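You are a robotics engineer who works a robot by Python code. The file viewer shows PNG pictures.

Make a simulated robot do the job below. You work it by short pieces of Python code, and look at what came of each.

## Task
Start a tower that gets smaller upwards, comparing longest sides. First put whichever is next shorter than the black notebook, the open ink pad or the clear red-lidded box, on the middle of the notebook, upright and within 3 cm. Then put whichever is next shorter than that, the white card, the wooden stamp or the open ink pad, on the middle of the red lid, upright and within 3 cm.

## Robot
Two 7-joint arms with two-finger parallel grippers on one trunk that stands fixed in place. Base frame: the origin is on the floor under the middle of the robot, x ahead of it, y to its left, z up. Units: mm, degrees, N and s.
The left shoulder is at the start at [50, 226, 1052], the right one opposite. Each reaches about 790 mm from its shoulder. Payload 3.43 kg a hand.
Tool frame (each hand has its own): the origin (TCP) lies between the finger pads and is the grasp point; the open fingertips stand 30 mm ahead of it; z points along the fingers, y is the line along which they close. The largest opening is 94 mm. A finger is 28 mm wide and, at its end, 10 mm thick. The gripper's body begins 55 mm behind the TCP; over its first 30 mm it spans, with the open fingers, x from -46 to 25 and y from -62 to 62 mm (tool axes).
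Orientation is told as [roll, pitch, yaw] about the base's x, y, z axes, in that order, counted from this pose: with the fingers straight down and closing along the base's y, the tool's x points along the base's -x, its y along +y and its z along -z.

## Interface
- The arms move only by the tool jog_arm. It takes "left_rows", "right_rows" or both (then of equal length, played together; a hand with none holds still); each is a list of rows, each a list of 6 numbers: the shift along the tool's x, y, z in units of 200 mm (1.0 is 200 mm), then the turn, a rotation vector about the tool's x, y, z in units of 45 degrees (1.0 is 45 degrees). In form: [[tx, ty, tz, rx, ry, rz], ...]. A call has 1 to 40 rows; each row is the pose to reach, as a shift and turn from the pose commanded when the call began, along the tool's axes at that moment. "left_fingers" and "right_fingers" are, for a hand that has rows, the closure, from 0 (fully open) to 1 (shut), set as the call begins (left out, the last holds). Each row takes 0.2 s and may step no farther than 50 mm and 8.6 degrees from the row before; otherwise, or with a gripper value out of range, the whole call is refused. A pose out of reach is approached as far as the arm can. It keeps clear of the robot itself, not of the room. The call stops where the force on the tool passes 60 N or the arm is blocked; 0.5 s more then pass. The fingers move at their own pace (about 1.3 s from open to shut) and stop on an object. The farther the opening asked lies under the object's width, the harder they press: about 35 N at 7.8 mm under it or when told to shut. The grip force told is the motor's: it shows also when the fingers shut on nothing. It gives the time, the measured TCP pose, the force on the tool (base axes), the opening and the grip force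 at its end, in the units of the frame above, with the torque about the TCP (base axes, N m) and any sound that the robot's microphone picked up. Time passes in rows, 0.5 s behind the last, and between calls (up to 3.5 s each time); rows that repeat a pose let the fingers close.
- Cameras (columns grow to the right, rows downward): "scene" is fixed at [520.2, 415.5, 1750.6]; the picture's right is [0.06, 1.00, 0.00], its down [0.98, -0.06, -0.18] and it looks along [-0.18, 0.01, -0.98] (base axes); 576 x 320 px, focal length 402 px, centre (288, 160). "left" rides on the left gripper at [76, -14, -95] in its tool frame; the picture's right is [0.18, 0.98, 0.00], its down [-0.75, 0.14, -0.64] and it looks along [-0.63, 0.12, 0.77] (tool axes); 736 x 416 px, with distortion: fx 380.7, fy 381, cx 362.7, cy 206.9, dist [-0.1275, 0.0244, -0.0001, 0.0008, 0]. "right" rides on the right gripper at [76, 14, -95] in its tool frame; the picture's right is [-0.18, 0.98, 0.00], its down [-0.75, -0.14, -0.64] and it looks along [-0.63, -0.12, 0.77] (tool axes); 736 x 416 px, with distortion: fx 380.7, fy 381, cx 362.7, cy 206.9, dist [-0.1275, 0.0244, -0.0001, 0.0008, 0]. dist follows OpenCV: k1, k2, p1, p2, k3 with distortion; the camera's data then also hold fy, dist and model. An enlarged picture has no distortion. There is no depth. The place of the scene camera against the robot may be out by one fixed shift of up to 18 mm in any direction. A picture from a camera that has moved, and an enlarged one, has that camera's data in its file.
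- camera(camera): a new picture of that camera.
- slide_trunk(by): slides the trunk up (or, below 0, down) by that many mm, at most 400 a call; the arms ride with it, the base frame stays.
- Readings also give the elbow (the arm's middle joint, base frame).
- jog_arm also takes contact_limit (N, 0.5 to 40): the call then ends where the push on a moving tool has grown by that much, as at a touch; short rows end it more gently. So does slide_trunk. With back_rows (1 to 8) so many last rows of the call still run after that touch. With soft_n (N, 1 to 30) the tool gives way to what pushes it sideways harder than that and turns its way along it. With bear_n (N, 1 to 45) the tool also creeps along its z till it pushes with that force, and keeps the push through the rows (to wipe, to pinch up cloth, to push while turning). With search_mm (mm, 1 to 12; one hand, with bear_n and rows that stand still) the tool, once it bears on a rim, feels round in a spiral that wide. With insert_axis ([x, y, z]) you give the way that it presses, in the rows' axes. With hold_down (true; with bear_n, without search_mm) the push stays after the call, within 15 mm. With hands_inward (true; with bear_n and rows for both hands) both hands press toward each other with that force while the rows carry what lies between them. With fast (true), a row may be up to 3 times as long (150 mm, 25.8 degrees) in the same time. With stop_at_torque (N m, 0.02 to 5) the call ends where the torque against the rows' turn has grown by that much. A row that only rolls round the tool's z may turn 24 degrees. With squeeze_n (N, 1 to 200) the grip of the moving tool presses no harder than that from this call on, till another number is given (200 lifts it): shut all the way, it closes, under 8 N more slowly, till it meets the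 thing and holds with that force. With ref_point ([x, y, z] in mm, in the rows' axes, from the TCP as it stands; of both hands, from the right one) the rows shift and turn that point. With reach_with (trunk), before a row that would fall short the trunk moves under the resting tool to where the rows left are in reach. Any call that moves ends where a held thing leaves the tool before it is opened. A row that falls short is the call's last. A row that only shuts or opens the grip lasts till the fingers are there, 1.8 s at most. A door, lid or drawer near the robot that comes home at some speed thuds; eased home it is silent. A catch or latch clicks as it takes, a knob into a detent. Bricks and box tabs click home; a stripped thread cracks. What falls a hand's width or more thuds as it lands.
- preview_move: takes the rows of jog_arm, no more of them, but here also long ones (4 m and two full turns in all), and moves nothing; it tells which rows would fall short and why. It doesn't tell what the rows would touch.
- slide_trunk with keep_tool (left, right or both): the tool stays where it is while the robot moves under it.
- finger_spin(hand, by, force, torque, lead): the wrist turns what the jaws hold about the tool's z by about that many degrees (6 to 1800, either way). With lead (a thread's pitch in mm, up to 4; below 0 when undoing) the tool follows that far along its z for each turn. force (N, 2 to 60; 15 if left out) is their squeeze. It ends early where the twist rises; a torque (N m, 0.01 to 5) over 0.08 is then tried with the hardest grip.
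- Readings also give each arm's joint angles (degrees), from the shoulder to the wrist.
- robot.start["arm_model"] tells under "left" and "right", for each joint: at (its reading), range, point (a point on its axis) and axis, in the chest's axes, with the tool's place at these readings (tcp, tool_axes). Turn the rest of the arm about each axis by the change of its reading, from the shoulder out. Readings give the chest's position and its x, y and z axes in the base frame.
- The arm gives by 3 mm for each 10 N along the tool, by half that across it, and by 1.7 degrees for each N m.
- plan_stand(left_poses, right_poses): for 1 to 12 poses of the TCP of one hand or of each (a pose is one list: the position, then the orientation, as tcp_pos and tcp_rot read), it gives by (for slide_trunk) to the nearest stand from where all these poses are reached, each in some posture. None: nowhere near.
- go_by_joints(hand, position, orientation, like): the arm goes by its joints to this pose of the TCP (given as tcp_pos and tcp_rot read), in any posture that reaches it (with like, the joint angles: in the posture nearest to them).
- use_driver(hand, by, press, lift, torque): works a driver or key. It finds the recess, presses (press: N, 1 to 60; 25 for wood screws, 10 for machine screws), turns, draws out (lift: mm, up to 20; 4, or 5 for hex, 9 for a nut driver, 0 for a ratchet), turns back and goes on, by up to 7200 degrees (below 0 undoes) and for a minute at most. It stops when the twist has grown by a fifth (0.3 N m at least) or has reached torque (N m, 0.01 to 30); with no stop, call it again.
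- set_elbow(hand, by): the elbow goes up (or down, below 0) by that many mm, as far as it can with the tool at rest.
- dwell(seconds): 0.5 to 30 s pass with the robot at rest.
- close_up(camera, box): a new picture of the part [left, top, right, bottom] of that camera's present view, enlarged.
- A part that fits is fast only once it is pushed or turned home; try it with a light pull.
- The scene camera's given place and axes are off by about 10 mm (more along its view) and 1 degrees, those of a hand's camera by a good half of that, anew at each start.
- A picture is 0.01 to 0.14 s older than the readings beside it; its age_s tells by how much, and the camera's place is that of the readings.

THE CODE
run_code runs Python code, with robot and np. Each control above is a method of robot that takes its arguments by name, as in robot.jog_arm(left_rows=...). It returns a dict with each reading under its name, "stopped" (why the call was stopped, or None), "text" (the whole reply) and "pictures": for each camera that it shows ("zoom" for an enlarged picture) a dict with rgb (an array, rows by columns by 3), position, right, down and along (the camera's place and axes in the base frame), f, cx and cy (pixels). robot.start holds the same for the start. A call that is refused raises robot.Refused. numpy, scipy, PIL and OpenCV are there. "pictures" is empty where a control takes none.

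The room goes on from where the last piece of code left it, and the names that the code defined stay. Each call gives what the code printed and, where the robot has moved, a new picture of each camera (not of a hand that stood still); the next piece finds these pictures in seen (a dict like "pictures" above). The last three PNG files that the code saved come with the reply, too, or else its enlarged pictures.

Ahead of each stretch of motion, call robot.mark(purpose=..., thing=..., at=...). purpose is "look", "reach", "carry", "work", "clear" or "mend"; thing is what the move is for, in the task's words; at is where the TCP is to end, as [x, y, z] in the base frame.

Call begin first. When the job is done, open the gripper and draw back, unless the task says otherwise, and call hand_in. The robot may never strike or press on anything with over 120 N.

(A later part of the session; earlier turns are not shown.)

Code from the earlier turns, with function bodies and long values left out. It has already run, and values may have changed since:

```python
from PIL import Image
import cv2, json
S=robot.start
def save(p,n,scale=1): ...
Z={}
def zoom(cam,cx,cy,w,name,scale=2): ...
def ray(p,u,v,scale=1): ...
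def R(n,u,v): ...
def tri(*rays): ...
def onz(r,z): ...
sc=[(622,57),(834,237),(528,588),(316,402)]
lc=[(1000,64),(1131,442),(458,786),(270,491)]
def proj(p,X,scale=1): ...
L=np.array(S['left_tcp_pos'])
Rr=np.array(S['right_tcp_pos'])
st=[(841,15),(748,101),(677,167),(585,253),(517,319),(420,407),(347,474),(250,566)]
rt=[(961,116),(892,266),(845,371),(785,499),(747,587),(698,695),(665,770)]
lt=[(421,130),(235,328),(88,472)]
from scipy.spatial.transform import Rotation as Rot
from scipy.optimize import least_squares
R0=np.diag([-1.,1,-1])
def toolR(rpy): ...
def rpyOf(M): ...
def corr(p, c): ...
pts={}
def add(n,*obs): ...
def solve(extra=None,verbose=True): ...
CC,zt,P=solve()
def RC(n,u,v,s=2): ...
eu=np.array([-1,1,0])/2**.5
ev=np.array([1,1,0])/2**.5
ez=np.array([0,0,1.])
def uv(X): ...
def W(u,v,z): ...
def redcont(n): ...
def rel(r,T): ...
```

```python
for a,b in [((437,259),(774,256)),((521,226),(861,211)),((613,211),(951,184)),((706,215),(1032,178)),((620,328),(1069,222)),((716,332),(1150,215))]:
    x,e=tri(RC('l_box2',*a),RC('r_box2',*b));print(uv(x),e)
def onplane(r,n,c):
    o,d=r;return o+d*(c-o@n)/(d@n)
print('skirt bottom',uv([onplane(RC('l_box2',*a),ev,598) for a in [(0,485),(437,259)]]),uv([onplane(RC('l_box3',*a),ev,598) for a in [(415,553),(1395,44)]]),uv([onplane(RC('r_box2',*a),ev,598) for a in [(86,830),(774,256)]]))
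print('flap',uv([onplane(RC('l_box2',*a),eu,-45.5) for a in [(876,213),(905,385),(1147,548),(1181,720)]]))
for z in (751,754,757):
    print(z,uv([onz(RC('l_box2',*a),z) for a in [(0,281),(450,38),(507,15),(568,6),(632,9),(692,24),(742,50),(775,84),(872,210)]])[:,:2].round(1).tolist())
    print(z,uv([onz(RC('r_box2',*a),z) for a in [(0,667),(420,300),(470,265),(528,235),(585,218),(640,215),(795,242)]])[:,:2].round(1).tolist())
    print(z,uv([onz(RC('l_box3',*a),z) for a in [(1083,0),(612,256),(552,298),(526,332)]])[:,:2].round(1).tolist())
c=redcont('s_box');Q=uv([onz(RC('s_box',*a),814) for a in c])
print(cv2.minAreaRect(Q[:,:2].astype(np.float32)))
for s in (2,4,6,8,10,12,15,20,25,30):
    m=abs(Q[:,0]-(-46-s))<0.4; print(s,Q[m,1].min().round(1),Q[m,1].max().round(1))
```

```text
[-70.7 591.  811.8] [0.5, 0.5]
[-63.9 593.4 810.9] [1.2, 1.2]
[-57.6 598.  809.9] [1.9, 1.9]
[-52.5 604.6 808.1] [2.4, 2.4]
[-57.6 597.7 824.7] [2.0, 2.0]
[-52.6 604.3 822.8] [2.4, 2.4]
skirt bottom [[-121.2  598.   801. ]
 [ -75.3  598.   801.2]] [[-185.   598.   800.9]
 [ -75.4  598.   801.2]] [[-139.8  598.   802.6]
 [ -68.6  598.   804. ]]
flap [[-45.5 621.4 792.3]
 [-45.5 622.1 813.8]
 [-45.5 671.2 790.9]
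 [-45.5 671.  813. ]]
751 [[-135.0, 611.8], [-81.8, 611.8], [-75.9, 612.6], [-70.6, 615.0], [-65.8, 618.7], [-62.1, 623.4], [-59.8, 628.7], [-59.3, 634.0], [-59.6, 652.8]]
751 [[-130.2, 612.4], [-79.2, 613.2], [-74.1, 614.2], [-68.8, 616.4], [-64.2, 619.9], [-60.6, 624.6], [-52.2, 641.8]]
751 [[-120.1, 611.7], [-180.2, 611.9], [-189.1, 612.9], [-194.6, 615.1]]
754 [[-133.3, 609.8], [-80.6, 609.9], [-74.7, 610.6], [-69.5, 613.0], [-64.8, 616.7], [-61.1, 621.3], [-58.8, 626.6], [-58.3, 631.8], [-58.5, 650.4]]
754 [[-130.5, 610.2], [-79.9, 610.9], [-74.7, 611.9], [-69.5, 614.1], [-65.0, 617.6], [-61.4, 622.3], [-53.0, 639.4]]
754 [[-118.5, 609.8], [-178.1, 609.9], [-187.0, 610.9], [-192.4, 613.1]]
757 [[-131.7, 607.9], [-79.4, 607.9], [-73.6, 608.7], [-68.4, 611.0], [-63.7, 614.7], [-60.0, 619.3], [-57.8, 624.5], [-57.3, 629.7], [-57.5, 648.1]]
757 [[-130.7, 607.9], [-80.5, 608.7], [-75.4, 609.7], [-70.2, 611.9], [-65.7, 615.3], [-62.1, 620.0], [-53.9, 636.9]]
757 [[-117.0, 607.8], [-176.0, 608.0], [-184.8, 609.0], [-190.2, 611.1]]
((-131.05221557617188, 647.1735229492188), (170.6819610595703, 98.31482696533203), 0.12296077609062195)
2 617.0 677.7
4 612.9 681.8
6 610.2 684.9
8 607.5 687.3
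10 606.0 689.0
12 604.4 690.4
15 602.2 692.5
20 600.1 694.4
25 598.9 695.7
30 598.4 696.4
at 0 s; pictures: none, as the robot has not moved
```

```python
AM=S['arm_model']['left']; q_at=np.array(AM['at']); QR=np.array(AM['range'])
chest=np.array(S['chest position'])
def fk(q,ch=None):
    ch=chest if ch is None else ch
    M=np.eye(3);t=np.zeros(3);J=[]
    for i in range(7):
        p=np.array(AM['point'][i]);a=np.array(AM['axis'][i]);a=a/np.linalg.norm(a)
        J.append(M@p+t+ch)
        Ri=Rot.from_rotvec(a*np.radians(q[i]-q_at[i])).as_matrix()
        t=t+M@(p-Ri@p);M=M@Ri
    return M@np.array(AM['tcp'])+t+ch,M@np.array(AM['tool_axes']).T,np.array(J)
def ik(p,M,q0,ch=None,w=0.02):
    def r(q):
        a,B,_=fk(q,ch);return np.concatenate([a-p,3*np.degrees(Rot.from_matrix(B@M.T).as_rotvec()),w*(q-q0)])
    s=least_squares(r,np.clip(q0,QR[:,0]+.01,QR[:,1]-.01),bounds=(QR[:,0],QR[:,1]))
    return s.x,np.linalg.norm(s.fun[:6])
def Rz(d): return Rot.from_euler('z',d,degrees=True).as_matrix()
def endon(al,yaw=0):
    a=np.radians(al);z=-np.cos(a)*eu-np.sin(a)*ez;x=-np.sin(a)*eu+np.cos(a)*ez
    return Rz(yaw)@np.array([x,np.cross(z,x),z]).T
def slerp(A,B,t): return Rot.from_rotvec(Rot.from_matrix(B@A.T).as_rotvec()*t).as_matrix()@A
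def rows_of(poses,p0,M0):
    return [list(map(float,np.concatenate([M0.T@(p-p0)/200,np.degrees(Rot.from_matrix(M0.T@M).as_rotvec())/45]))) for p,M in poses]
Mg=endon(20);pg=W(-77,647.2,777)
ppre=pg-Mg[:,2]*110
print(uv(ppre),rpyOf(Mg),np.degrees(Rot.from_matrix(Mg@R0.T).magnitude()))
q=np.array(S['left_joint angles'])
path=[(L+(ppre-L)*t,slerp(R0,Mg,t)) for t in np.linspace(0,1,21)[1:]]
for p,M in path[1::2]+[(pg,Mg)]:
    q,e=ik(p,M,q);print(uv(p),q,round(e,1),'elbow',uv(fk(q)[2][3]),'wrist',uv(fk(q)[2][5]))
qg=q
nbc=W(68.5,791,760.3)
for yaw in (0,10,15,20,25,30):
    M=endon(20,yaw);p=nbc+Rz(yaw)@eu*54+[0,0,26]
    for dz in (0,-80):
        q,e=ik(p,M,qg,chest+[0,0,dz]);print(yaw,dz,uv(p),q,round(e,1),'elbow',uv(fk(q,chest+[0,0,dz])[2][3]))
print(robot.preview_move(left_rows=rows_of(path+[(pg,Mg)],L,R0))['text'])
```

```text
[ 26.4 647.2 814.6] [  0.  70. 135.] 143.46233854842302
[ 13.1 473.9 976.5] [  78.8   82.4  -55.   118.8  109.2 -108.2   52.3] 0.0 elbow [ 294.2  446.1 1052.9] wrist [  26.7  499.  1164.4]
[ 14.6 493.1 958.5] [  75.3   85.7  -57.5  112.7  112.8 -101.3   54.7] 0.0 elbow [ 307.9  436.3 1053. ] wrist [  46.1  539.7 1140. ]
[ 16.1 512.4 940.5] [ 71.9  88.2 -60.4 106.5 117.7 -94.4  56.8] 0.0 elbow [ 317.6  428.6 1053.7] wrist [  68.8  575.3 1111.9]
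[ 17.5 531.6 922.5] [ 68.7  89.9 -63.6 100.6 123.9 -87.8  58.6] 0.0 elbow [ 324.   423.2 1054.3] wrist [  93.5  604.8 1080.6]
[ 19.  550.9 904.6] [ 65.6  91.  -67.   95.  131.3 -81.3  60.2] 0.0 elbow [ 327.6  419.9 1054.2] wrist [ 118.7  627.6 1047. ]
[ 20.5 570.2 886.6] [ 62.5  91.4 -70.6  89.9 140.  -75.1  61.4] 0.0 elbow [ 329.1  418.6 1053.1] wrist [ 143.   643.3 1012. ]
[ 22.  589.4 868.6] [ 59.3  91.2 -74.2  85.4 149.8 -69.2  62.4] 0.0 elbow [ 328.7  418.9 1050.7] wrist [164.9 652.4 976.7]
[ 23.4 608.7 850.6] [ 56.2  90.6 -77.6  81.8 160.8 -63.6  63.1] 0.0 elbow [ 327.   420.4 1047. ] wrist [183.2 655.3 942.2]
[ 24.9 627.9 832.6] [-18.7  85.1  -3.   79.1 164.  -59.2  69.2] 0.2 elbow [ 330.1  415.4 1020.7] wrist [196.7 653.4 909.5]
[ 26.4 647.2 814.6] [-17.2  78.9  -2.6  77.3 164.  -53.8  77.3] 0.0 elbow [333.  406.  990.2] wrist [204.9 647.2 879.6]
[-77.  647.2 777. ] [ 14.3  63.1 -23.3  74.5 141.2 -47.2  90.3] 0.0 elbow [274.7 420.9 917.1] wrist [101.6 647.2 842. ]
0 0 [122.5 791.  786.3] [ 49.7  59.  -29.6   7.7 129.9 -87.1  70.3] 37.2 elbow [207.1 471.5 959.3]
0 -80 [122.5 791.  786.3] [ 61.4  62.2 -33.9   7.8 125.9 -93.5  76.9] 23.9 elbow [210.1 480.2 914.8]
10 0 [121.7 781.6 786.3] [ 47.2  58.9 -29.    7.8 134.7 -84.4  72.5] 11.9 elbow [209.5 468.6 953.1]
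10 -80 [121.7 781.6 786.3] [ 47.8  66.  -27.4  20.3 133.6 -85.6  83.9] 0.1 elbow [239.6 465.2 897.2]
15 0 [120.7 777.  786.3] [ 39.3  60.6 -24.8  15.8 138.4 -79.5  76. ] 0.2 elbow [227.8 458.3 943.1]
15 -80 [120.7 777.  786.3] [ 25.3  72.5 -18.3  39.7 145.  -71.4  89.1] 0.0 elbow [285.5 439.2 892.9]
20 0 [119.2 772.5 786.3] [ 17.8  66.1 -15.8  37.6 148.  -64.4  81.7] 0.0 elbow [277.6 429.5 936.5]
20 -80 [119.2 772.5 786.3] [  7.   77.3 -10.1  51.4 154.5 -59.4  89.9] 0.0 elbow [312.6 423.  905.5]
25 0 [117.4 768.2 786.3] [  4.   68.4  -8.1  49.4 152.7 -53.2  83.8] 0.0 elbow [302.9 412.7 940. ]
25 -80 [117.4 768.2 786.3] [-11.1  74.7  11.2  60.6 147.3 -51.4  96.5] 0.0 elbow [328.1 405.3 894. ]
30 0 [115.3 764.  786.3] [ -7.3  68.3   1.3  58.4 152.4 -43.7  87. ] 0.0 elbow [319.2 397.9 939.2]
30 -80 [115.3 764.  786.3] [-18.5  70.1  23.3  68.4 136.3 -45.1 105.6] 0.0 elbow [336.6 388.8 875.9]
left hand would fall short: row 17, 18, 19, 20, 21 (row 17: joint 5 at its end (1 is at the shoulder); short by 5.0 mm and 3.0 degrees; another posture of the arm reaches the last pose; with reach_with the robot looks for a place from which the rows are in reach)
at 0 s; pictures: scene
```

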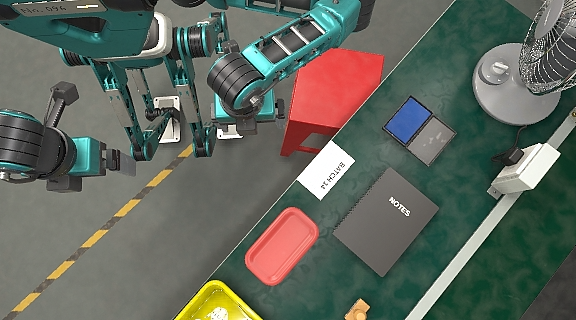

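```python
def line(p0,M0,p1,M1,n,ease=False):
    ts=np.linspace(0,1,n+1)[1:]
    if ease: ts=0.5*ts+0.5*(3*ts**2-2*ts**3)
    return [(p0+(p1-p0)*t,slerp(M0,M1,t)) for t in ts]
Mp=endon(20,20);pp=nbc+Rz(20)@eu*54+[0,0,26]
for back in (110,95,80):
  for al,yaw in ((20,0),(30,0),(20,10)):
    ppre=pg-Mg[:,2]*back;Mpre=endon(al,yaw)
    path=line(L,R0,ppre,Mpre,20)+line(ppre,Mpre,pg,Mg,5)+line(pg,Mg,pg+[0,0,40],Mg,2)+line(pg+[0,0,40],Mg,pp+[0,0,30],Mp,8)+[(pp,Mp)]
    r=robot.preview_move(left_rows=rows_of(path,L,R0))
    print(back,al,yaw,r['text'])
print(r.keys())
```

```text
110 20 0 left hand would fall short: row 17, 18, 19, 20, 21, 22, 23, 24, 25, 26, 27, 28, 29, 30, 31, 32, 33, 34, 35, 36 (row 17: joint 5 at its end (1 is at the shoulder); short by 5.0 mm and 3.0 degrees; another posture of the arm reaches the last pose; with reach_with the robot looks for a place from which the rows are in reach)
110 30 0 left hand would fall short: row 20 (row 20: joint 5 at its end (1 is at the shoulder); short by 8.0 mm and 4.0 degrees; another posture of the arm reaches the last pose; with reach_with the robot looks for a place from which the rows are in reach)
110 20 10 left hand would fall short: row 19, 20, 21, 22, 23, 24, 25, 26, 27, 28, 29, 30, 31, 32, 33, 34, 35, 36 (row 19: joint 3, 5 at its end (1 is at the shoulder); short by 13.0 mm and 7.0 degrees; another posture of the arm reaches the last pose; with reach_with the robot looks for a place from which the rows are in reach)
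95 20 0 every row is in reach
95 30 0 every row is in reach
95 20 10 left hand would fall short: row 18, 19, 20, 21, 22, 23, 24, 25, 26, 27, 28, 29, 30, 31, 32, 33, 34, 35, 36 (row 18: joint 3, 5 at its end (1 is at the shoulder); short by 8.0 mm and 4.0 degrees; another posture of the arm reaches the last pose; with reach_with the robot looks for a place from which the rows are in reach)
80 20 0 every row is in reach
80 30 0 every row is in reach
80 20 10 left hand would fall short: row 17, 18, 19, 20, 21, 22, 23, 24, 25, 26, 27, 28, 29, 30, 31, 32, 33, 34, 35, 36 (row 17: joint 5 at its end (1 is at the shoulder); short by 12.0 mm and 7.0 degrees; another posture of the arm reaches the last pose; with reach_with the robot looks for a place from which the rows are in reach)
dict_keys(['stopped', 'text', 'left hand would fall short', 'pictures'])
at 0 s; pictures: scene
```

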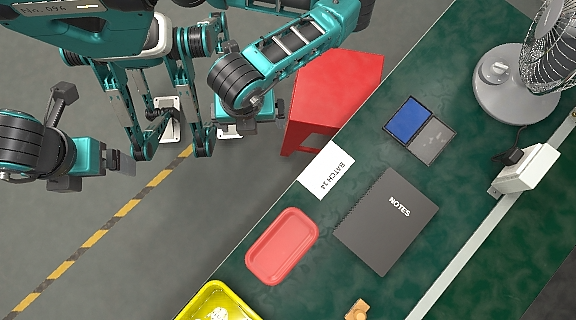

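```python
def ik_el(p,M,q0,zel,ch=None):
    def r(q):
        a,B,J=fk(q,ch);return np.concatenate([a-p,3*np.degrees(Rot.from_matrix(B@M.T).as_rotvec()),0.01*(q-q0),[0.3*(J[3][2]-zel)]])
    s=least_squares(r,q0)
    return s.x,np.linalg.norm(s.fun[:6])
for nm,p,M in (('pre30',pg-Mg[:,2]*90,endon(30)),('pre20',pg-Mg[:,2]*80,endon(20)),('mid',pg-Mg[:,2]*45,endon(20)),('g',pg,Mg),('lift',pg+[0,0,40],Mg),('half',(pg+pp)/2+[0,0,35],endon(20,10)),('place',pp,Mp)):
    q=qg
    for zel in (900,930,960,990,1020,1050):
        q2,e=ik_el(p,M,q,zel)
        if e<1: q=q2;print(nm,zel,q,uv(fk(q)[2][3]))
```

```text
pre30 900 [ -5.1  59.2  14.2  81.3 113.7 -65.6 108.6] [305.5 384.5 900. ]
pre30 930 [ -8.1  66.    8.5  81.3 123.6 -59.3 104.8] [318.6 393.  930. ]
pre30 960 [ -9.8  72.5   2.3  81.3 134.1 -54.   99.7] [325.5 402.2 960. ]
pre30 990 [ -8.9  79.   -6.4  81.3 145.7 -49.7  93.2] [326.7 412.  990. ]
pre30 1020 [  5.5  85.3 -28.5  81.3 158.7 -46.5  85.2] [ 322.3  422.3 1019.9]
pre30 1050 [ 110.9   86.2 -141.9   81.3  173.3  -44.9   75.7] [ 311.8  433.2 1049.4]
pre20 900 [ -5.4  59.5   9.   77.4 129.1 -60.9  96.7] [305.9 384.2 900. ]
pre20 930 [ -6.8  66.4   1.3  77.4 141.  -55.8  90.8] [316.5 395.  930. ]
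pre20 960 [ -5.6  73.1  -8.3  77.4 153.6 -52.1  83.6] [320.8 406.7 960. ]
pre20 990 [  2.5  79.5 -24.8  77.4 167.3 -49.8  75.2] [318.8 419.  990. ]
pre20 1020 [ 39.8  84.4 -70.7  77.4 182.1 -49.1  65.9] [ 310.5  432.  1019.8]
pre20 1050 [ 103.6   81.8 -143.9   77.4  198.2  -50.5   55.8] [ 294.2  446.1 1049.8]
mid 900 [  1.3  59.8  -1.3  76.7 130.6 -55.9  95.9] [292.3 396.3 900. ]
mid 930 [  3.1  66.7 -11.8  76.7 143.3 -51.   89.4] [301.1 408.8 930. ]
mid 960 [  9.6  73.1 -26.7  76.7 157.2 -47.5  81.4] [303.3 421.6 960. ]
mid 990 [ 27.3  78.4 -52.8  76.7 172.2 -45.7  72.1] [299.1 434.7 989.9]
mid 1020 [ 65.3  80.2 -99.4  76.7 188.5 -45.7  61.8] [ 288.   448.1 1019.8]
mid 1050 [  98.8   75.9 -142.6   76.7  206.1  -48.2   51.1] [ 268.1  462.  1049.9]
g 900 [ 11.5  59.3 -15.5  74.5 133.1 -50.   94.4] [270.4 412.8 900. ]
g 930 [ 17.4  65.8 -30.1  74.5 147.5 -45.4  86.9] [276.4 427.  930. ]
g 960 [ 29.4  71.  -50.6  74.5 163.2 -42.4  77.6] [275.7 440.9 960. ]
g 990 [ 50.7  74.  -80.3  74.5 180.5 -41.4  66.9] [268.2 454.5 989.9]
g 1020 [  76.9   72.9 -115.6   74.5  198.9  -42.7   55.5] [ 253.   467.7 1019.9]
g 1050 [  96.2   67.2 -145.5   74.5  218.2  -47.    44.5] [ 227.   480.4 1049.9]
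lift 900 [  9.4  59.1  -6.5  79.7 125.1 -52.7 104. ] [274.9 409.6 900. ]
lift 930 [ 12.5  65.9 -17.9  79.7 137.4 -47.3  97.9] [284.7 421.4 930. ]
lift 960 [ 20.5  71.9 -33.5  79.7 150.9 -43.3  90.1] [288.1 432.9 960. ]
lift 990 [ 37.9  76.5 -58.4  79.7 165.9 -40.8  80.6] [285.6 444.  989.9]
lift 1020 [ 68.2  78.  -96.3  79.7 182.2 -40.   69.9] [ 277.1  454.9 1019.9]
lift 1050 [  96.7   74.9 -133.1   79.7  199.6  -41.5   58.6] [ 261.5  465.4 1049.9]
half 900 [  3.2  59.    8.7  67.5 124.5 -60.1 100.3] [288.5 399.4 900. ]
half 930 [  2.2  66.1  -1.3  67.5 138.5 -54.6  94.5] [302.2 407.9 930. ]
half 960 [  4.8  72.8 -14.1  67.5 153.1 -50.7  87.2] [308.3 417.6 960. ]
half 990 [ 16.3  78.9 -35.5  67.5 168.7 -48.4  78.7] [307.7 428.2 990. ]
half 1020 [ 53.9  82.6 -83.3  67.5 185.6 -48.   69.1] [ 300.1  439.9 1019.8]
half 1050 [ 100.7   79.4 -141.4   67.5  203.9  -50.1   59. ] [ 283.6  453.  1049.8]
place 900 [ 17.7  55.8  15.4  37.6 114.2 -72.4  89.1] [254.5 422.7 900.1]
place 930 [ 16.9  64.4  -9.9  37.6 142.3 -65.4  83.2] [275.3 427.8 929.9]
place 960 [ 25.4  71.3 -40.5  37.6 168.4 -62.2  75.4] [280.9 437.6 959.9]
place 990 [ 50.3  74.8 -88.5  37.6 196.7 -62.5  66.1] [273.  451.8 989.8]
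place 1020 [  83.1   67.9 -157.1   37.7  238.5  -70.3   55.1] [ 236.7  474.7 1019.6]
at 0 s; pictures: none, as the robot has not moved
```

```python
ppre=pg-Mg[:,2]*105
qpre,e=ik_el(ppre,Mg,qg,925);print(qpre,e,ppre,uv(ppre))
GP=np.array([[x,y,z] for x in(-14,14) for y in(-57,57) for z in (30,)]+[[-46,y,-60] for y in(-16,16)]+[[x,y,-55] for x in(-25,25) for y in(-62,62)]+[[100,-14,-95]])
q0=np.array(S['left_joint angles'])
for t in np.linspace(0,1,11):
    p,M,J=fk(q0+(qpre-q0)*t);G=uv(p+GP@M.T)
    print(round(t,1),uv(p),'min u',G[:,0].min().round(),'min z',G[:,2].min().round(),'elbow',uv(J[3]),'wrist',uv(J[5]))
```

```text
[-12.3  64.7  10.8  77.4 137.6 -60.3  92.5] 0.003543137941629102 [442.3 473.  812.9] [ 21.7 647.2 812.9]
0.0 [ 11.2 454.1 995.3] min u -50.0 min z 965.0 elbow [ 275.4  457.9 1054.7] wrist [  11.3  453.8 1185.3]
0.1 [-11.  455.3 983.8] min u -69.0 min z 944.0 elbow [ 270.7  460.3 1041.6] wrist [   6.9  483.2 1170.9]
0.2 [-31.5 458.9 973.1] min u -92.0 min z 925.0 elbow [ 267.9  460.9 1027. ] wrist [   5.9  512.7 1151.5]
0.3 [-49.5 466.3 962.8] min u -113.0 min z 909.0 elbow [ 267.1  459.3 1011.2] wrist [   9.   541.6 1127.1]
0.4 [-63.8 478.8 951.6] min u -130.0 min z 894.0 elbow [268.6 455.4 994.9] wrist [  17.   569.1 1098. ]
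0.5 [-73.  497.  938.5] min u -138.0 min z 881.0 elbow [272.4 449.1 978.7] wrist [  30.7  594.1 1064.7]
0.6 [-75.4 520.9 922.1] min u -138.0 min z 868.0 elbow [278.6 440.4 963.5] wrist [  50.7  615.7 1028. ]
0.7 [-69.2 549.8 901.4] min u -130.0 min z 853.0 elbow [287.2 429.3 949.8] wrist [ 77.6 632.6 989.2]
0.8 [-52.1 582.1 875.8] min u -107.0 min z 835.0 elbow [297.8 416.  938.4] wrist [111.6 644.  949.9]
0.9 [-22.3 615.5 845.9] min u -68.0 min z 814.0 elbow [310.3 400.8 930. ] wrist [152.6 649.1 912.1]
1.0 [ 21.7 647.2 812.9] min u -11.0 min z 789.0 elbow [324.2 384.1 925. ] wrist [200.2 647.2 877.9]
at 0 s; pictures: none, as the robot has not moved
```

```python
def boxdist(G):
    lo=np.array([-217,598,751]);hi=np.array([-45,697,818])
    return np.linalg.norm(np.maximum(0,np.maximum(lo-G,G-hi)),axis=1).min()
for (u,v,z,al,zel) in ((35,647,850,22,935),(35,645,862,24,935),(30,640,870,25,940)):
    pA=W(u,v,z);MA=endon(al)
    qA,e=ik_el(pA,MA,qpre,zel)
    print(qA,e,[round(boxdist(uv(fk(q0+(qA-q0)*t)[0]+GP@fk(q0+(qA-q0)*t)[1].T))) for t in np.linspace(0.5,1,11)])
    q=qA
    for p,M in line(pA,MA,pg-Mg[:,2]*75,Mg,4)+line(pg-Mg[:,2]*75,Mg,pg,Mg,3):
        q,e=ik(p,M,q)
    print('  ->',q,uv(fk(q)[2][3]))
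```

```text
[-17.6  65.9  21.6  81.3 132.9 -63.4 100.2] 0.001379084456023656 [135, 129, 121, 111, 97, 84, 70, 56, 40, 37, 58]
  -> [  9.5  53.2  -5.4  74.5 121.9 -55.1  99.3] [259.4 400.6 874.9]
[-17.9  65.6  24.9  83.5 128.4 -64.8 105. ] 0.0018916341008861151 [135, 129, 122, 114, 101, 89, 77, 63, 49, 45, 62]
  -> [  9.3  51.4  -2.8  74.5 118.9 -56.7 100.4] [255.3 397.2 868. ]
[-19.6  66.5  26.6  86.1 127.4 -63.9 107.7] 0.0022974844758374834 [138, 132, 126, 117, 103, 91, 80, 67, 54, 48, 60]
  -> [  9.3  51.3  -2.7  74.5 118.8 -56.7 100.5] [255.1 397.  867.7]
at 0 s; pictures: none, as the robot has not moved
```

```python
pA=W(35,645,862);MA=endon(24)
qA,e=ik_el(pA,MA,qpre,965)
print(qA,min(boxdist(uv(fk(q0+(qA-q0)*t)[0]+GP@fk(q0+(qA-q0)*t)[1].T)) for t in np.linspace(0.5,1,21)))
robot.mark(purpose='reach',thing='clear red-lidded box',at=[float(a) for a in pg])
r=robot.go_by_joints(hand='left',position=[float(a) for a in pA],orientation=[float(a) for a in rpyOf(MA)],like=[float(a) for a in qA])
print(r['text']);print(uv(r['left_tcp_pos']))
```

```text
[-25.3  71.6  24.4  83.5 138.1 -59.9  99.9] 42.967582462874645
time: 4.2
left_tcp_pos: [431.5, 480.8, 862.8]
left_tcp_rot: [-0.4, 66.0, 134.7]
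left_contact_force: [0.3, 0.5, 0.1]
left_moment: [-0.02, 0.0, 0.03]
left_finger_gap: 94.3
left_gripper_force: 0.0
left_joint angles: [-24.8, 70.8, 24.9, 84.0, 136.7, -60.3, 100.8]
left_elbow: [27.0, 517.7, 962.2]
right_tcp_pos: [400.6, 81.8, 1080.0]
right_tcp_rot: [0.0, -0.1, -0.1]
right_contact_force: [0.5, -0.7, 0.5]
right_moment: [-0.01, 0.0, 0.03]
right_finger_gap: 93.9
right_gripper_force: 0.0
right_joint angles: [105.7, -5.8, -66.8, 69.4, 98.1, -115.2, 80.2]
right_elbow: [337.5, -175.6, 1142.4]
trunk travel left (down, up): [-80.0, 187.0]
chest position: [-0.1, -1.1, 1052.1]
chest axes: [[1.0, 0.0, 0.0001], [0.0, 1.0, 0.0], [-0.0001, 0.0, 1.0]]
[ 34.9 645.1 862.8]
at 4 s; pictures: scene, left
```

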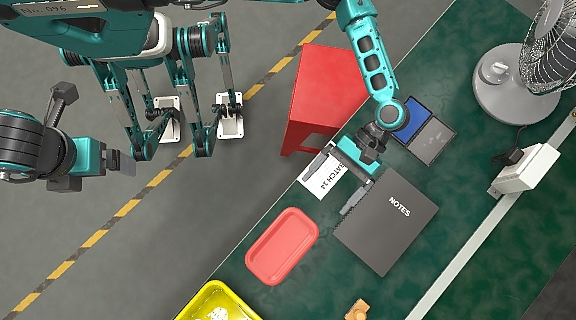

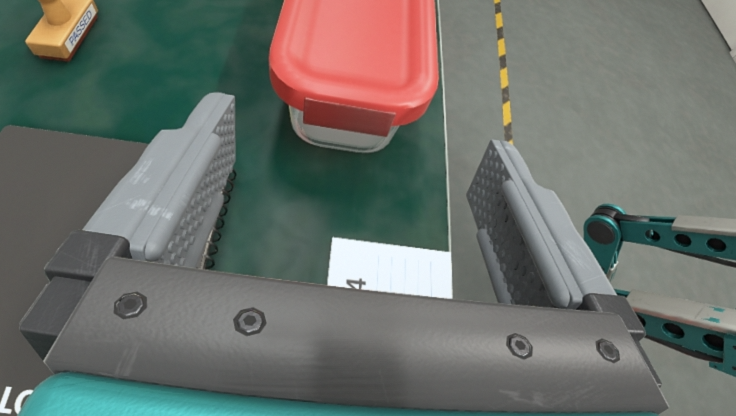

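```python
rA=r
Z['l_A']=seen['left']
zoom('left',355,105,210,'l_Abox');zoom('left',390,262,160,'l_Acard');zoom('left',125,75,250,'l_Ast');
```

```text
l_Abox {'f': 1274.8, 'cx': 395.5, 'cy': 558.7, 'rgb': (416, 736, 3)}
l_Acard {'f': 1715.7, 'cx': 242.0, 'cy': -44.6, 'rgb': (416, 736, 3)}
l_Ast {'f': 903.3, 'cx': 1007.5, 'cy': 562.4, 'rgb': (416, 736, 3)}
at 4 s; pictures: l_Abox.png, l_Acard.png, l_Ast.png
```

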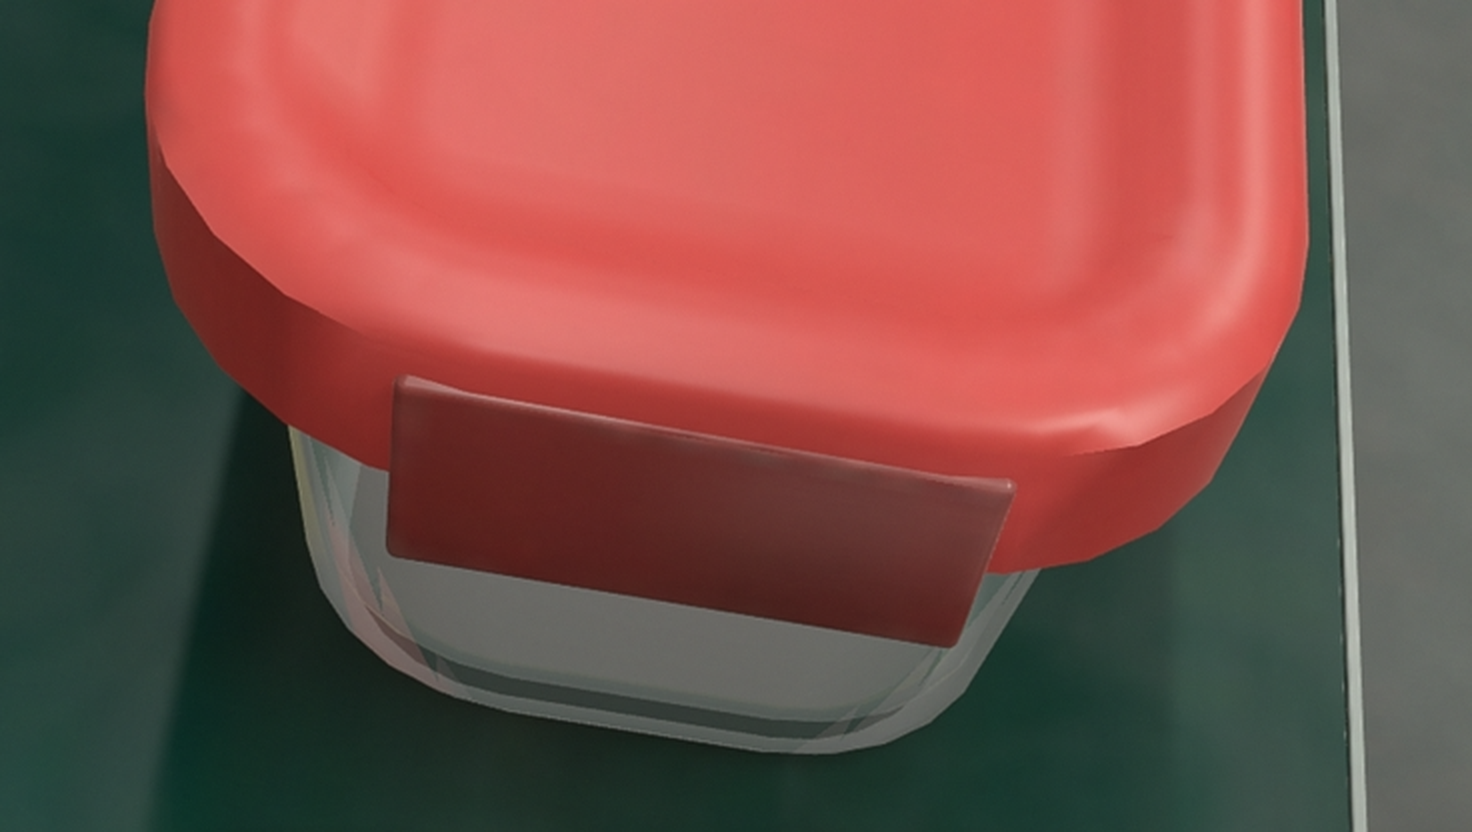

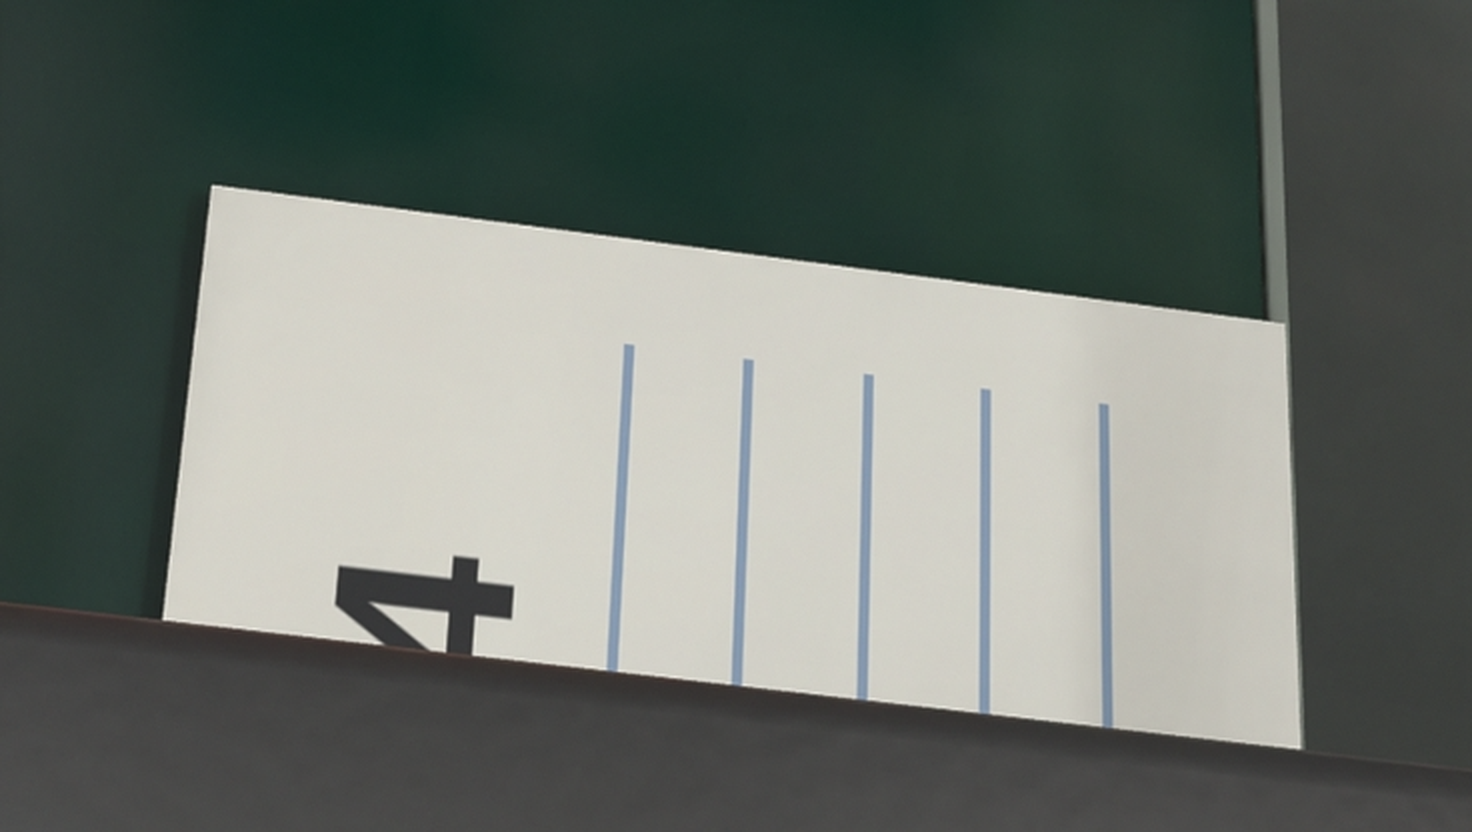

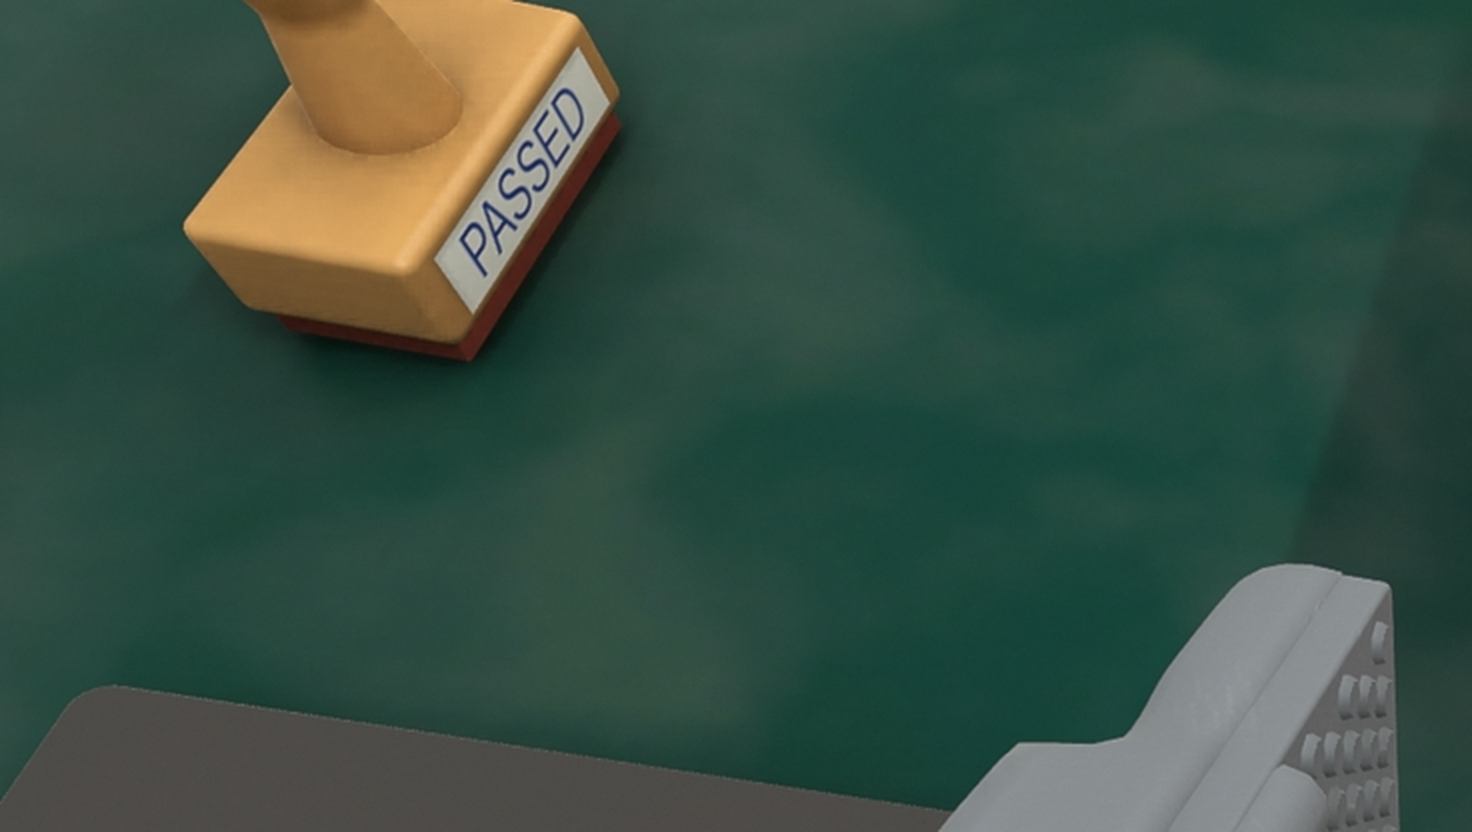

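```python
zoom('scene',340,178,150,'s_Ag');
```

```text
s_Ag {'f': 1540.6, 'cx': 88.5, 'cy': 90.9, 'rgb': (320, 576, 3)}
at 4 s; pictures: s_Ag.png
```

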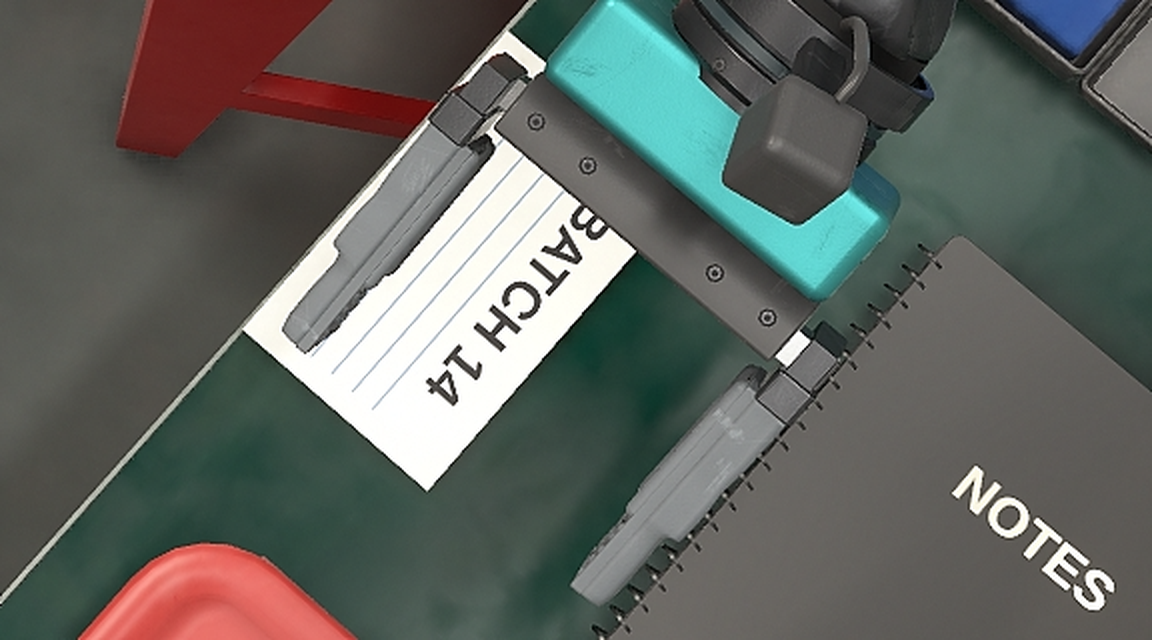

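```python
add('card2',('l_Acard',212,185,2));add('card3',('l_Acard',1284,324,2))
add('st1',('l_Ast',434,259,2));add('st2',('l_Ast',577,46,2))
add('st5',('l_Ast',470,361,3),('r_stamp',1160,178,4))
add('flapTN',('l_box2',903,385,4),('l_Abox',1012,484,4))
add('flapBN',('l_box2',876,213,4),('l_Abox',953,646,4))
add('flapBF',('l_box2',1147,550,4),('l_Abox',390,554,4))
add('flapTF',('l_box2',1181,718,4),('l_Abox',399,381,4))
def pose(r,h='left'): return np.array(r[h+'_tcp_pos']),toolR(r[h+'_tcp_rot'])
stations={'l_A':0}
def station(n):
    for k in stations:
        if n.startswith(k): return stations[k]
    return None
toolobs=[]  # pic, pose, feature, u, v, sigma
pS=pose(S);pSr=pose(S,'right');pRA=pose(rA)
for f,uvv in zip(('s-o','s-i','s+i','s+o'),[(260,610),(499,642),(1039,692),(1215,701)]): toolobs.append(('l_full',pS,f,*uvv,2))
for f,uvv in zip(('s-o','s-i','s+i','s+o'),[(253,721),(447,714),(1041,660),(1296,624)]): toolobs.append(('r_full',pSr,f,*uvv,2))
for f,uvv in zip(('s-o','s-i','s+i','s+o'),[(767,317),(714.5,273),(587.5,165.5),(535.5,121.5)]): toolobs.append(('s_Ag',pRA,f,*uvv,1.5))
toolobs+=[('l_full',pS,'t+-',469,193,5),('l_full',pS,'t--',470,325,10),('l_full',pS,'t++',986,282,5),('l_full',pS,'t-+',933,394,10),
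          ('r_full',pSr,'t+-',485,273,5),('r_full',pSr,'t--',533,385,10),('r_full',pSr,'t++',1019,183,5),('r_full',pSr,'t-+',1013,318,10),
          ('s_lg',pS,'t--',383,560,8),('s_lg',pS,'t-+',820,530,8),('s_Ag',pRA,'t++',305,353,3),('s_Ag',pRA,'t+-',572,584,3),
          ('s_lg',pS,'b+o',763,464,3),('s_lg',pS,'b-o',345,490,3),('s_rg',pSr,'b+o',592,483,3)]
def solve2():
    names=list(pts);ns=len(set(stations.values()))
    X0=[tri(*[RC(o[0],o[1],o[2]) for o in pts[n]])[0] for n in names]
    n0=26+6*ns
    def unpack(x): return {'s':x[0:6],'l':x[6:12],'r':x[12:18]},x[18],x[19:26],x[26:n0].reshape(-1,6),dict(zip(names,x[n0:].reshape(-1,3)))
    def res(x):
        c,zt,g,stn,P=unpack(x);r=[]
        r+=list(c['s']/[13,13,25,1,1,1])+list(c['l']/[4,4,5,.6,.6,.6])+list(c['r']/[4,4,5,.6,.6,.6])+list((stn/[.4,.4,.4,.1,.1,.1]).ravel())
        cc={}
        def cam(n):
            if n not in cc:
                k=station(n);cc[n]=corr(Z[n],c[n[0]]+(0 if k is None else stn[k]))
            return cc[n]
        for n in names:
            for (pic,u,v,s) in pts[n]: r+=list((proj(cam(pic),P[n],2)-[u,v])/s)
            if n.startswith('card'): r.append((P[n][2]-zt)/0.2)
            if n.startswith('tape'): r.append((P[n][2]-1)/1.)
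        r+=list((g-[47.5,14,30,25,40,23,67])/[1,1,1,1,3,3,3])
        sg={'+':1,'-':-1}
        for pic,(p,M),f,u,v,s in toolobs:
            if f[0]=='t': X=[sg[f[1]]*g[1],sg[f[2]]*g[0],g[2]]
            else: X=[g[3]*(1 if f[0]=='s' else -1),sg[f[1]]*(g[4] if f[2]=='o' else g[5]),-g[6]]
            r+=list((proj(cam(pic),p+M@X,2)-[u,v])/s)
        return np.array(r)
    x0=np.concatenate([CC['s'],CC['l'],CC['r'],[751,47.5,14,30,25,40,23,67],np.zeros(6*ns),np.ravel(X0)])
    so=least_squares(res,x0,x_scale='jac')
    c,zt,g,stn,P=unpack(so.x)
    sd=np.sqrt(np.diag(np.linalg.inv(so.jac.T@so.jac)))
    with np.printoptions(precision=2):
        print('cost',so.cost,len(so.fun)-len(x0));print(c,'zt',zt,sd[18],g,stn);print(sd[:18])
    for n in names: print(n,uv(P[n]))
    return c,zt,P,stn
CC,zt,P,STN=solve2()
def CAM(n):
    k=station(n);return corr(Z[n],CC[n[0]]+(0 if k is None or k>=len(STN) else STN[k]))
def RC(n,u,v,s=2): return ray(CAM(n),u,v,s)
for a,b in [((521,226),(1268,365)),((613,211),(1212,481)),((706,215),(1161,527)),((792,238),(1088,560)),((716,332),(1212,413)),((805,353),(1138,445))]:
    x,e=tri(RC('l_box2',*a),RC('l_Abox',*b));print('lid vertex',uv(x),e)
for a,b in [((568,6),(966,690)),((632,9),(931,722)),((692,24),(884,744)),((742,50),(826,754)),((775,84),(765,751))]:
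    x,e=tri(RC('l_box2',*a),RC('l_Abox',*b));print('body vertex',uv(x),e)
```

```text
cost 26.59045691933434 103
{'s': array([-11.84,  10.12,  43.25,  -0.39,  -1.48,   0.35]), 'l': array([ 1.44,  0.37,  0.7 , -0.03,  0.24,  0.24]), 'r': array([-3.36,  0.13,  4.13, -0.06, -0.47, -0.19])} zt 751.8534856561596 0.6398613595910362 [47.75 13.98 30.4  24.64 39.33 21.59 63.  ] [[-1.1   0.11  0.16 -0.05 -0.25  0.06]]
[1.03 1.22 1.14 0.09 0.07 0.08 0.15 0.51 0.65 0.1  0.06 0.08 0.13 0.48
 0.63 0.09 0.05 0.07]
card0 [132.  569.8 751.8]
card1 [131.8 645.7 751.8]
card2 [  5.  645.  751.9]
card3 [  5.2 569.5 751.9]
nbA [171.5 717.7 760.8]
nbB [-35.7 717.5 760.6]
nbC [171.  863.7 761.1]
padspot [269.8 746.7 752.2]
padblue [239.3 708.7 762.1]
padlid [234.8 784.  757.7]
lidspot [-140.7  659.4  813.7]
st1 [-108.7  854.5  765.6]
st2 [-154.5  854.4  765.6]
st3 [-104.5  881.9  767. ]
st4 [-131.4  868.4  816.9]
foot [-215.4  690.2   20.8]
tape0 [-623.9   32.5    1. ]
tape1 [-729.    23.9    1. ]
tape2 [-808.2   18.3    1. ]
tape3 [-913.3   10.5    0.8]
tape4 [-992.7    4.3    1.1]
brk [278.4 925.9 749.7]
st5 [-105.6  857.1  750.5]
flapTN [-46.3 622.3 813. ]
flapBN [-46.4 622.1 791. ]
flapBF [-46.2 671.  791.3]
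flapTF [-46.2 670.7 812.8]
lid vertex [-68.4 597.8 804.9] [2.1, 2.1]
lid vertex [-60.9 601.9 800.8] [0.1, 0.1]
lid vertex [-54.7 606.5 801. ] [0.1, 0.1]
lid vertex [-50.1 612.8 800.8] [0.1, 0.1]
lid vertex [-54.9 606.6 815.4] [0.1, 0.1]
lid vertex [-50.2 612.7 815.4] [0.1, 0.1]
body vertex [-70.1 613.3 753.2] [0.2, 0.2]
body vertex [-65.3 616.9 753.3] [0.2, 0.2]
body vertex [-61.7 621.6 753.3] [0.2, 0.2]
body vertex [-59.7 627.4 752.6] [0.1, 0.1]
body vertex [-59.7 633.6 751.4] [0.1, 0.1]
at 4 s; pictures: none, as the robot has not moved
```

```python
cmd=[pA.copy(),MA.copy()]
def go(path,**kw):
    rows=rows_of(path,cmd[0],cmd[1])
    r=robot.jog_arm(left_rows=rows,**kw)
    cmd[0],cmd[1]=path[-1][0].copy(),path[-1][1].copy()
    p,M=pose(r)
    print('stopped',r['stopped'],'| t',r['time'],'uv',uv(p),'err',uv(p-cmd[0]),'rot err',np.degrees(Rot.from_matrix(M@cmd[1].T).as_rotvec()).round(2).tolist())
    print({k:v for k,v in r.items() if k.startswith('left') or k in('chest position',) or 'sound' in k})
    if r['stopped']: cmd[0],cmd[1]=p,M
    return r
def bez(P_,M0,M1,n):
    out=[]
    for t in np.linspace(0,1,n+1)[1:]:
        t=0.4*t+0.6*(3*t*t-2*t**3)
        Q=[np.array(a,float) for a in P_]
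        while len(Q)>1: Q=[a+(b-a)*t for a,b in zip(Q,Q[1:])]
        out.append((Q[0],slerp(M0,M1,t)))
    return out
pg=W(-75.5,646.6,777.2);pB=pg-Mg[:,2]*62
path=bez([pA,pB-Mg[:,2]*40,pB],MA,Mg,8)
for p,M in path:
    G=uv(p+GP@M.T);print(uv(p),G[2],G[:,2].min().round(1))
print(robot.preview_move(left_rows=rows_of(path+[(pg,Mg)],*cmd))['text'])
robot.mark(purpose='reach',thing='clear red-lidded box',at=[float(a) for a in pg])
rB=go(path,left_fingers=0)
```

```text
[ 32.6 645.2 854.6] [ -0.4 702.2 855.4] 829.8
[ 28.5 645.6 844. ] [ -4.6 702.6 845.1] 819.3
[ 22.4 645.9 832.3] [-10.7 702.9 833.6] 807.8
[ 14.6 646.2 821.1] [-18.4 703.2 822.9] 796.9
[  5.7 646.4 811.9] [-27.4 703.4 814. ] 787.9
[ -3.5 646.5 805.1] [-36.6 703.5 807.5] 781.3
[-11.7 646.6 800.7] [-44.7 703.6 803.4] 777.1
[-17.2 646.6 798.4] [-50.2 703.6 801.3] 775.0
every row is in reach
stopped None | t 6.1 uv [-16.8 647.  798.6] err [0.4 0.4 0.2] rot err [0.14, -0.0, -0.02]
{'left_tcp_pos': [469.4, 445.6, 798.6], 'left_tcp_rot': [-0.3, 69.9, 134.7], 'left_contact_force': [-0.1, -0.2, 0.2], 'left_moment': [0.02, 0.02, 0.01], 'left_finger_gap': 94.3, 'left_gripper_force': 0.0, 'left_joint angles': [-2.9, 63.2, 0.3, 77.6, 135.4, -55.6, 93.7], 'left_elbow': [62.0, 496.1, 911.3], "left joints allow a turn about the tool's z of": [270.0, -90.0], 'chest position': [-0.1, -1.1, 1052.6]}
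at 6 s; pictures: scene, left
```

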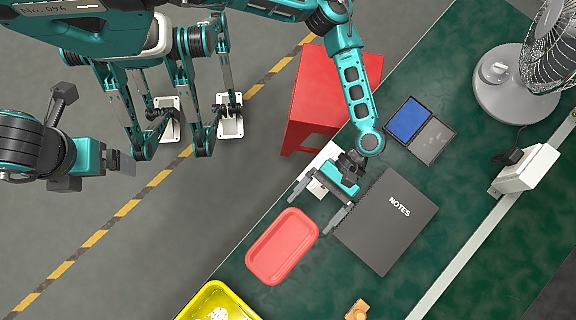

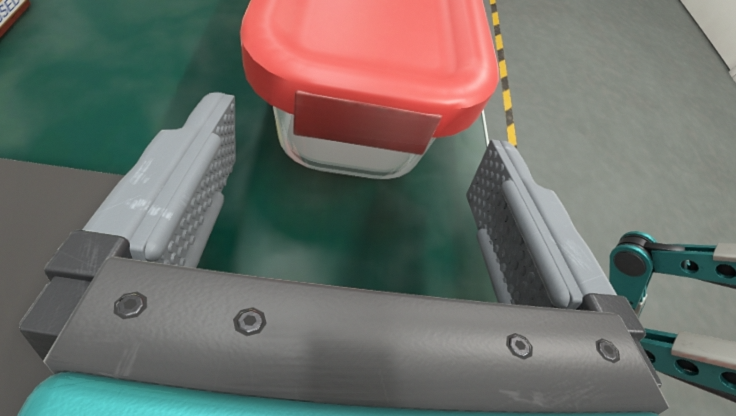

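```python
zoom('left',368,112,290,'l_Bbox')
im=np.array(Image.open('l_Bbox.png'))
cam=CAM('l_Bbox')
for X in [P['flapTN'],P['flapBN'],P['flapBF'],P['flapTF'],W(-60.9,601.9,800.8),W(-54.7,606.5,801),W(-50.1,612.8,800.8),W(-70.1,613.3,753.2),W(-61.7,621.6,753.3)]:
    u=proj(cam,X,2);print(u);cv2.circle(im,(int(round(u[0])),int(round(u[1]))),3,(255,255,0),-1)
Image.fromarray(im).save('ov.png')
```

```text
l_Bbox {'f': 917.4, 'cx': 354.5, 'cy': 447.1, 'rgb': (416, 736, 3)}
[1073.3  456.5]
[979.6 648.5]
[356.5 549.1]
[362.8 336.9]
[1258.7  468.9]
[1211.1  516.9]
[1136.1  551.1]
[948.6 700.2]
[869.8 754.7]
at 6 s; pictures: l_Bbox.png, ov.png
```

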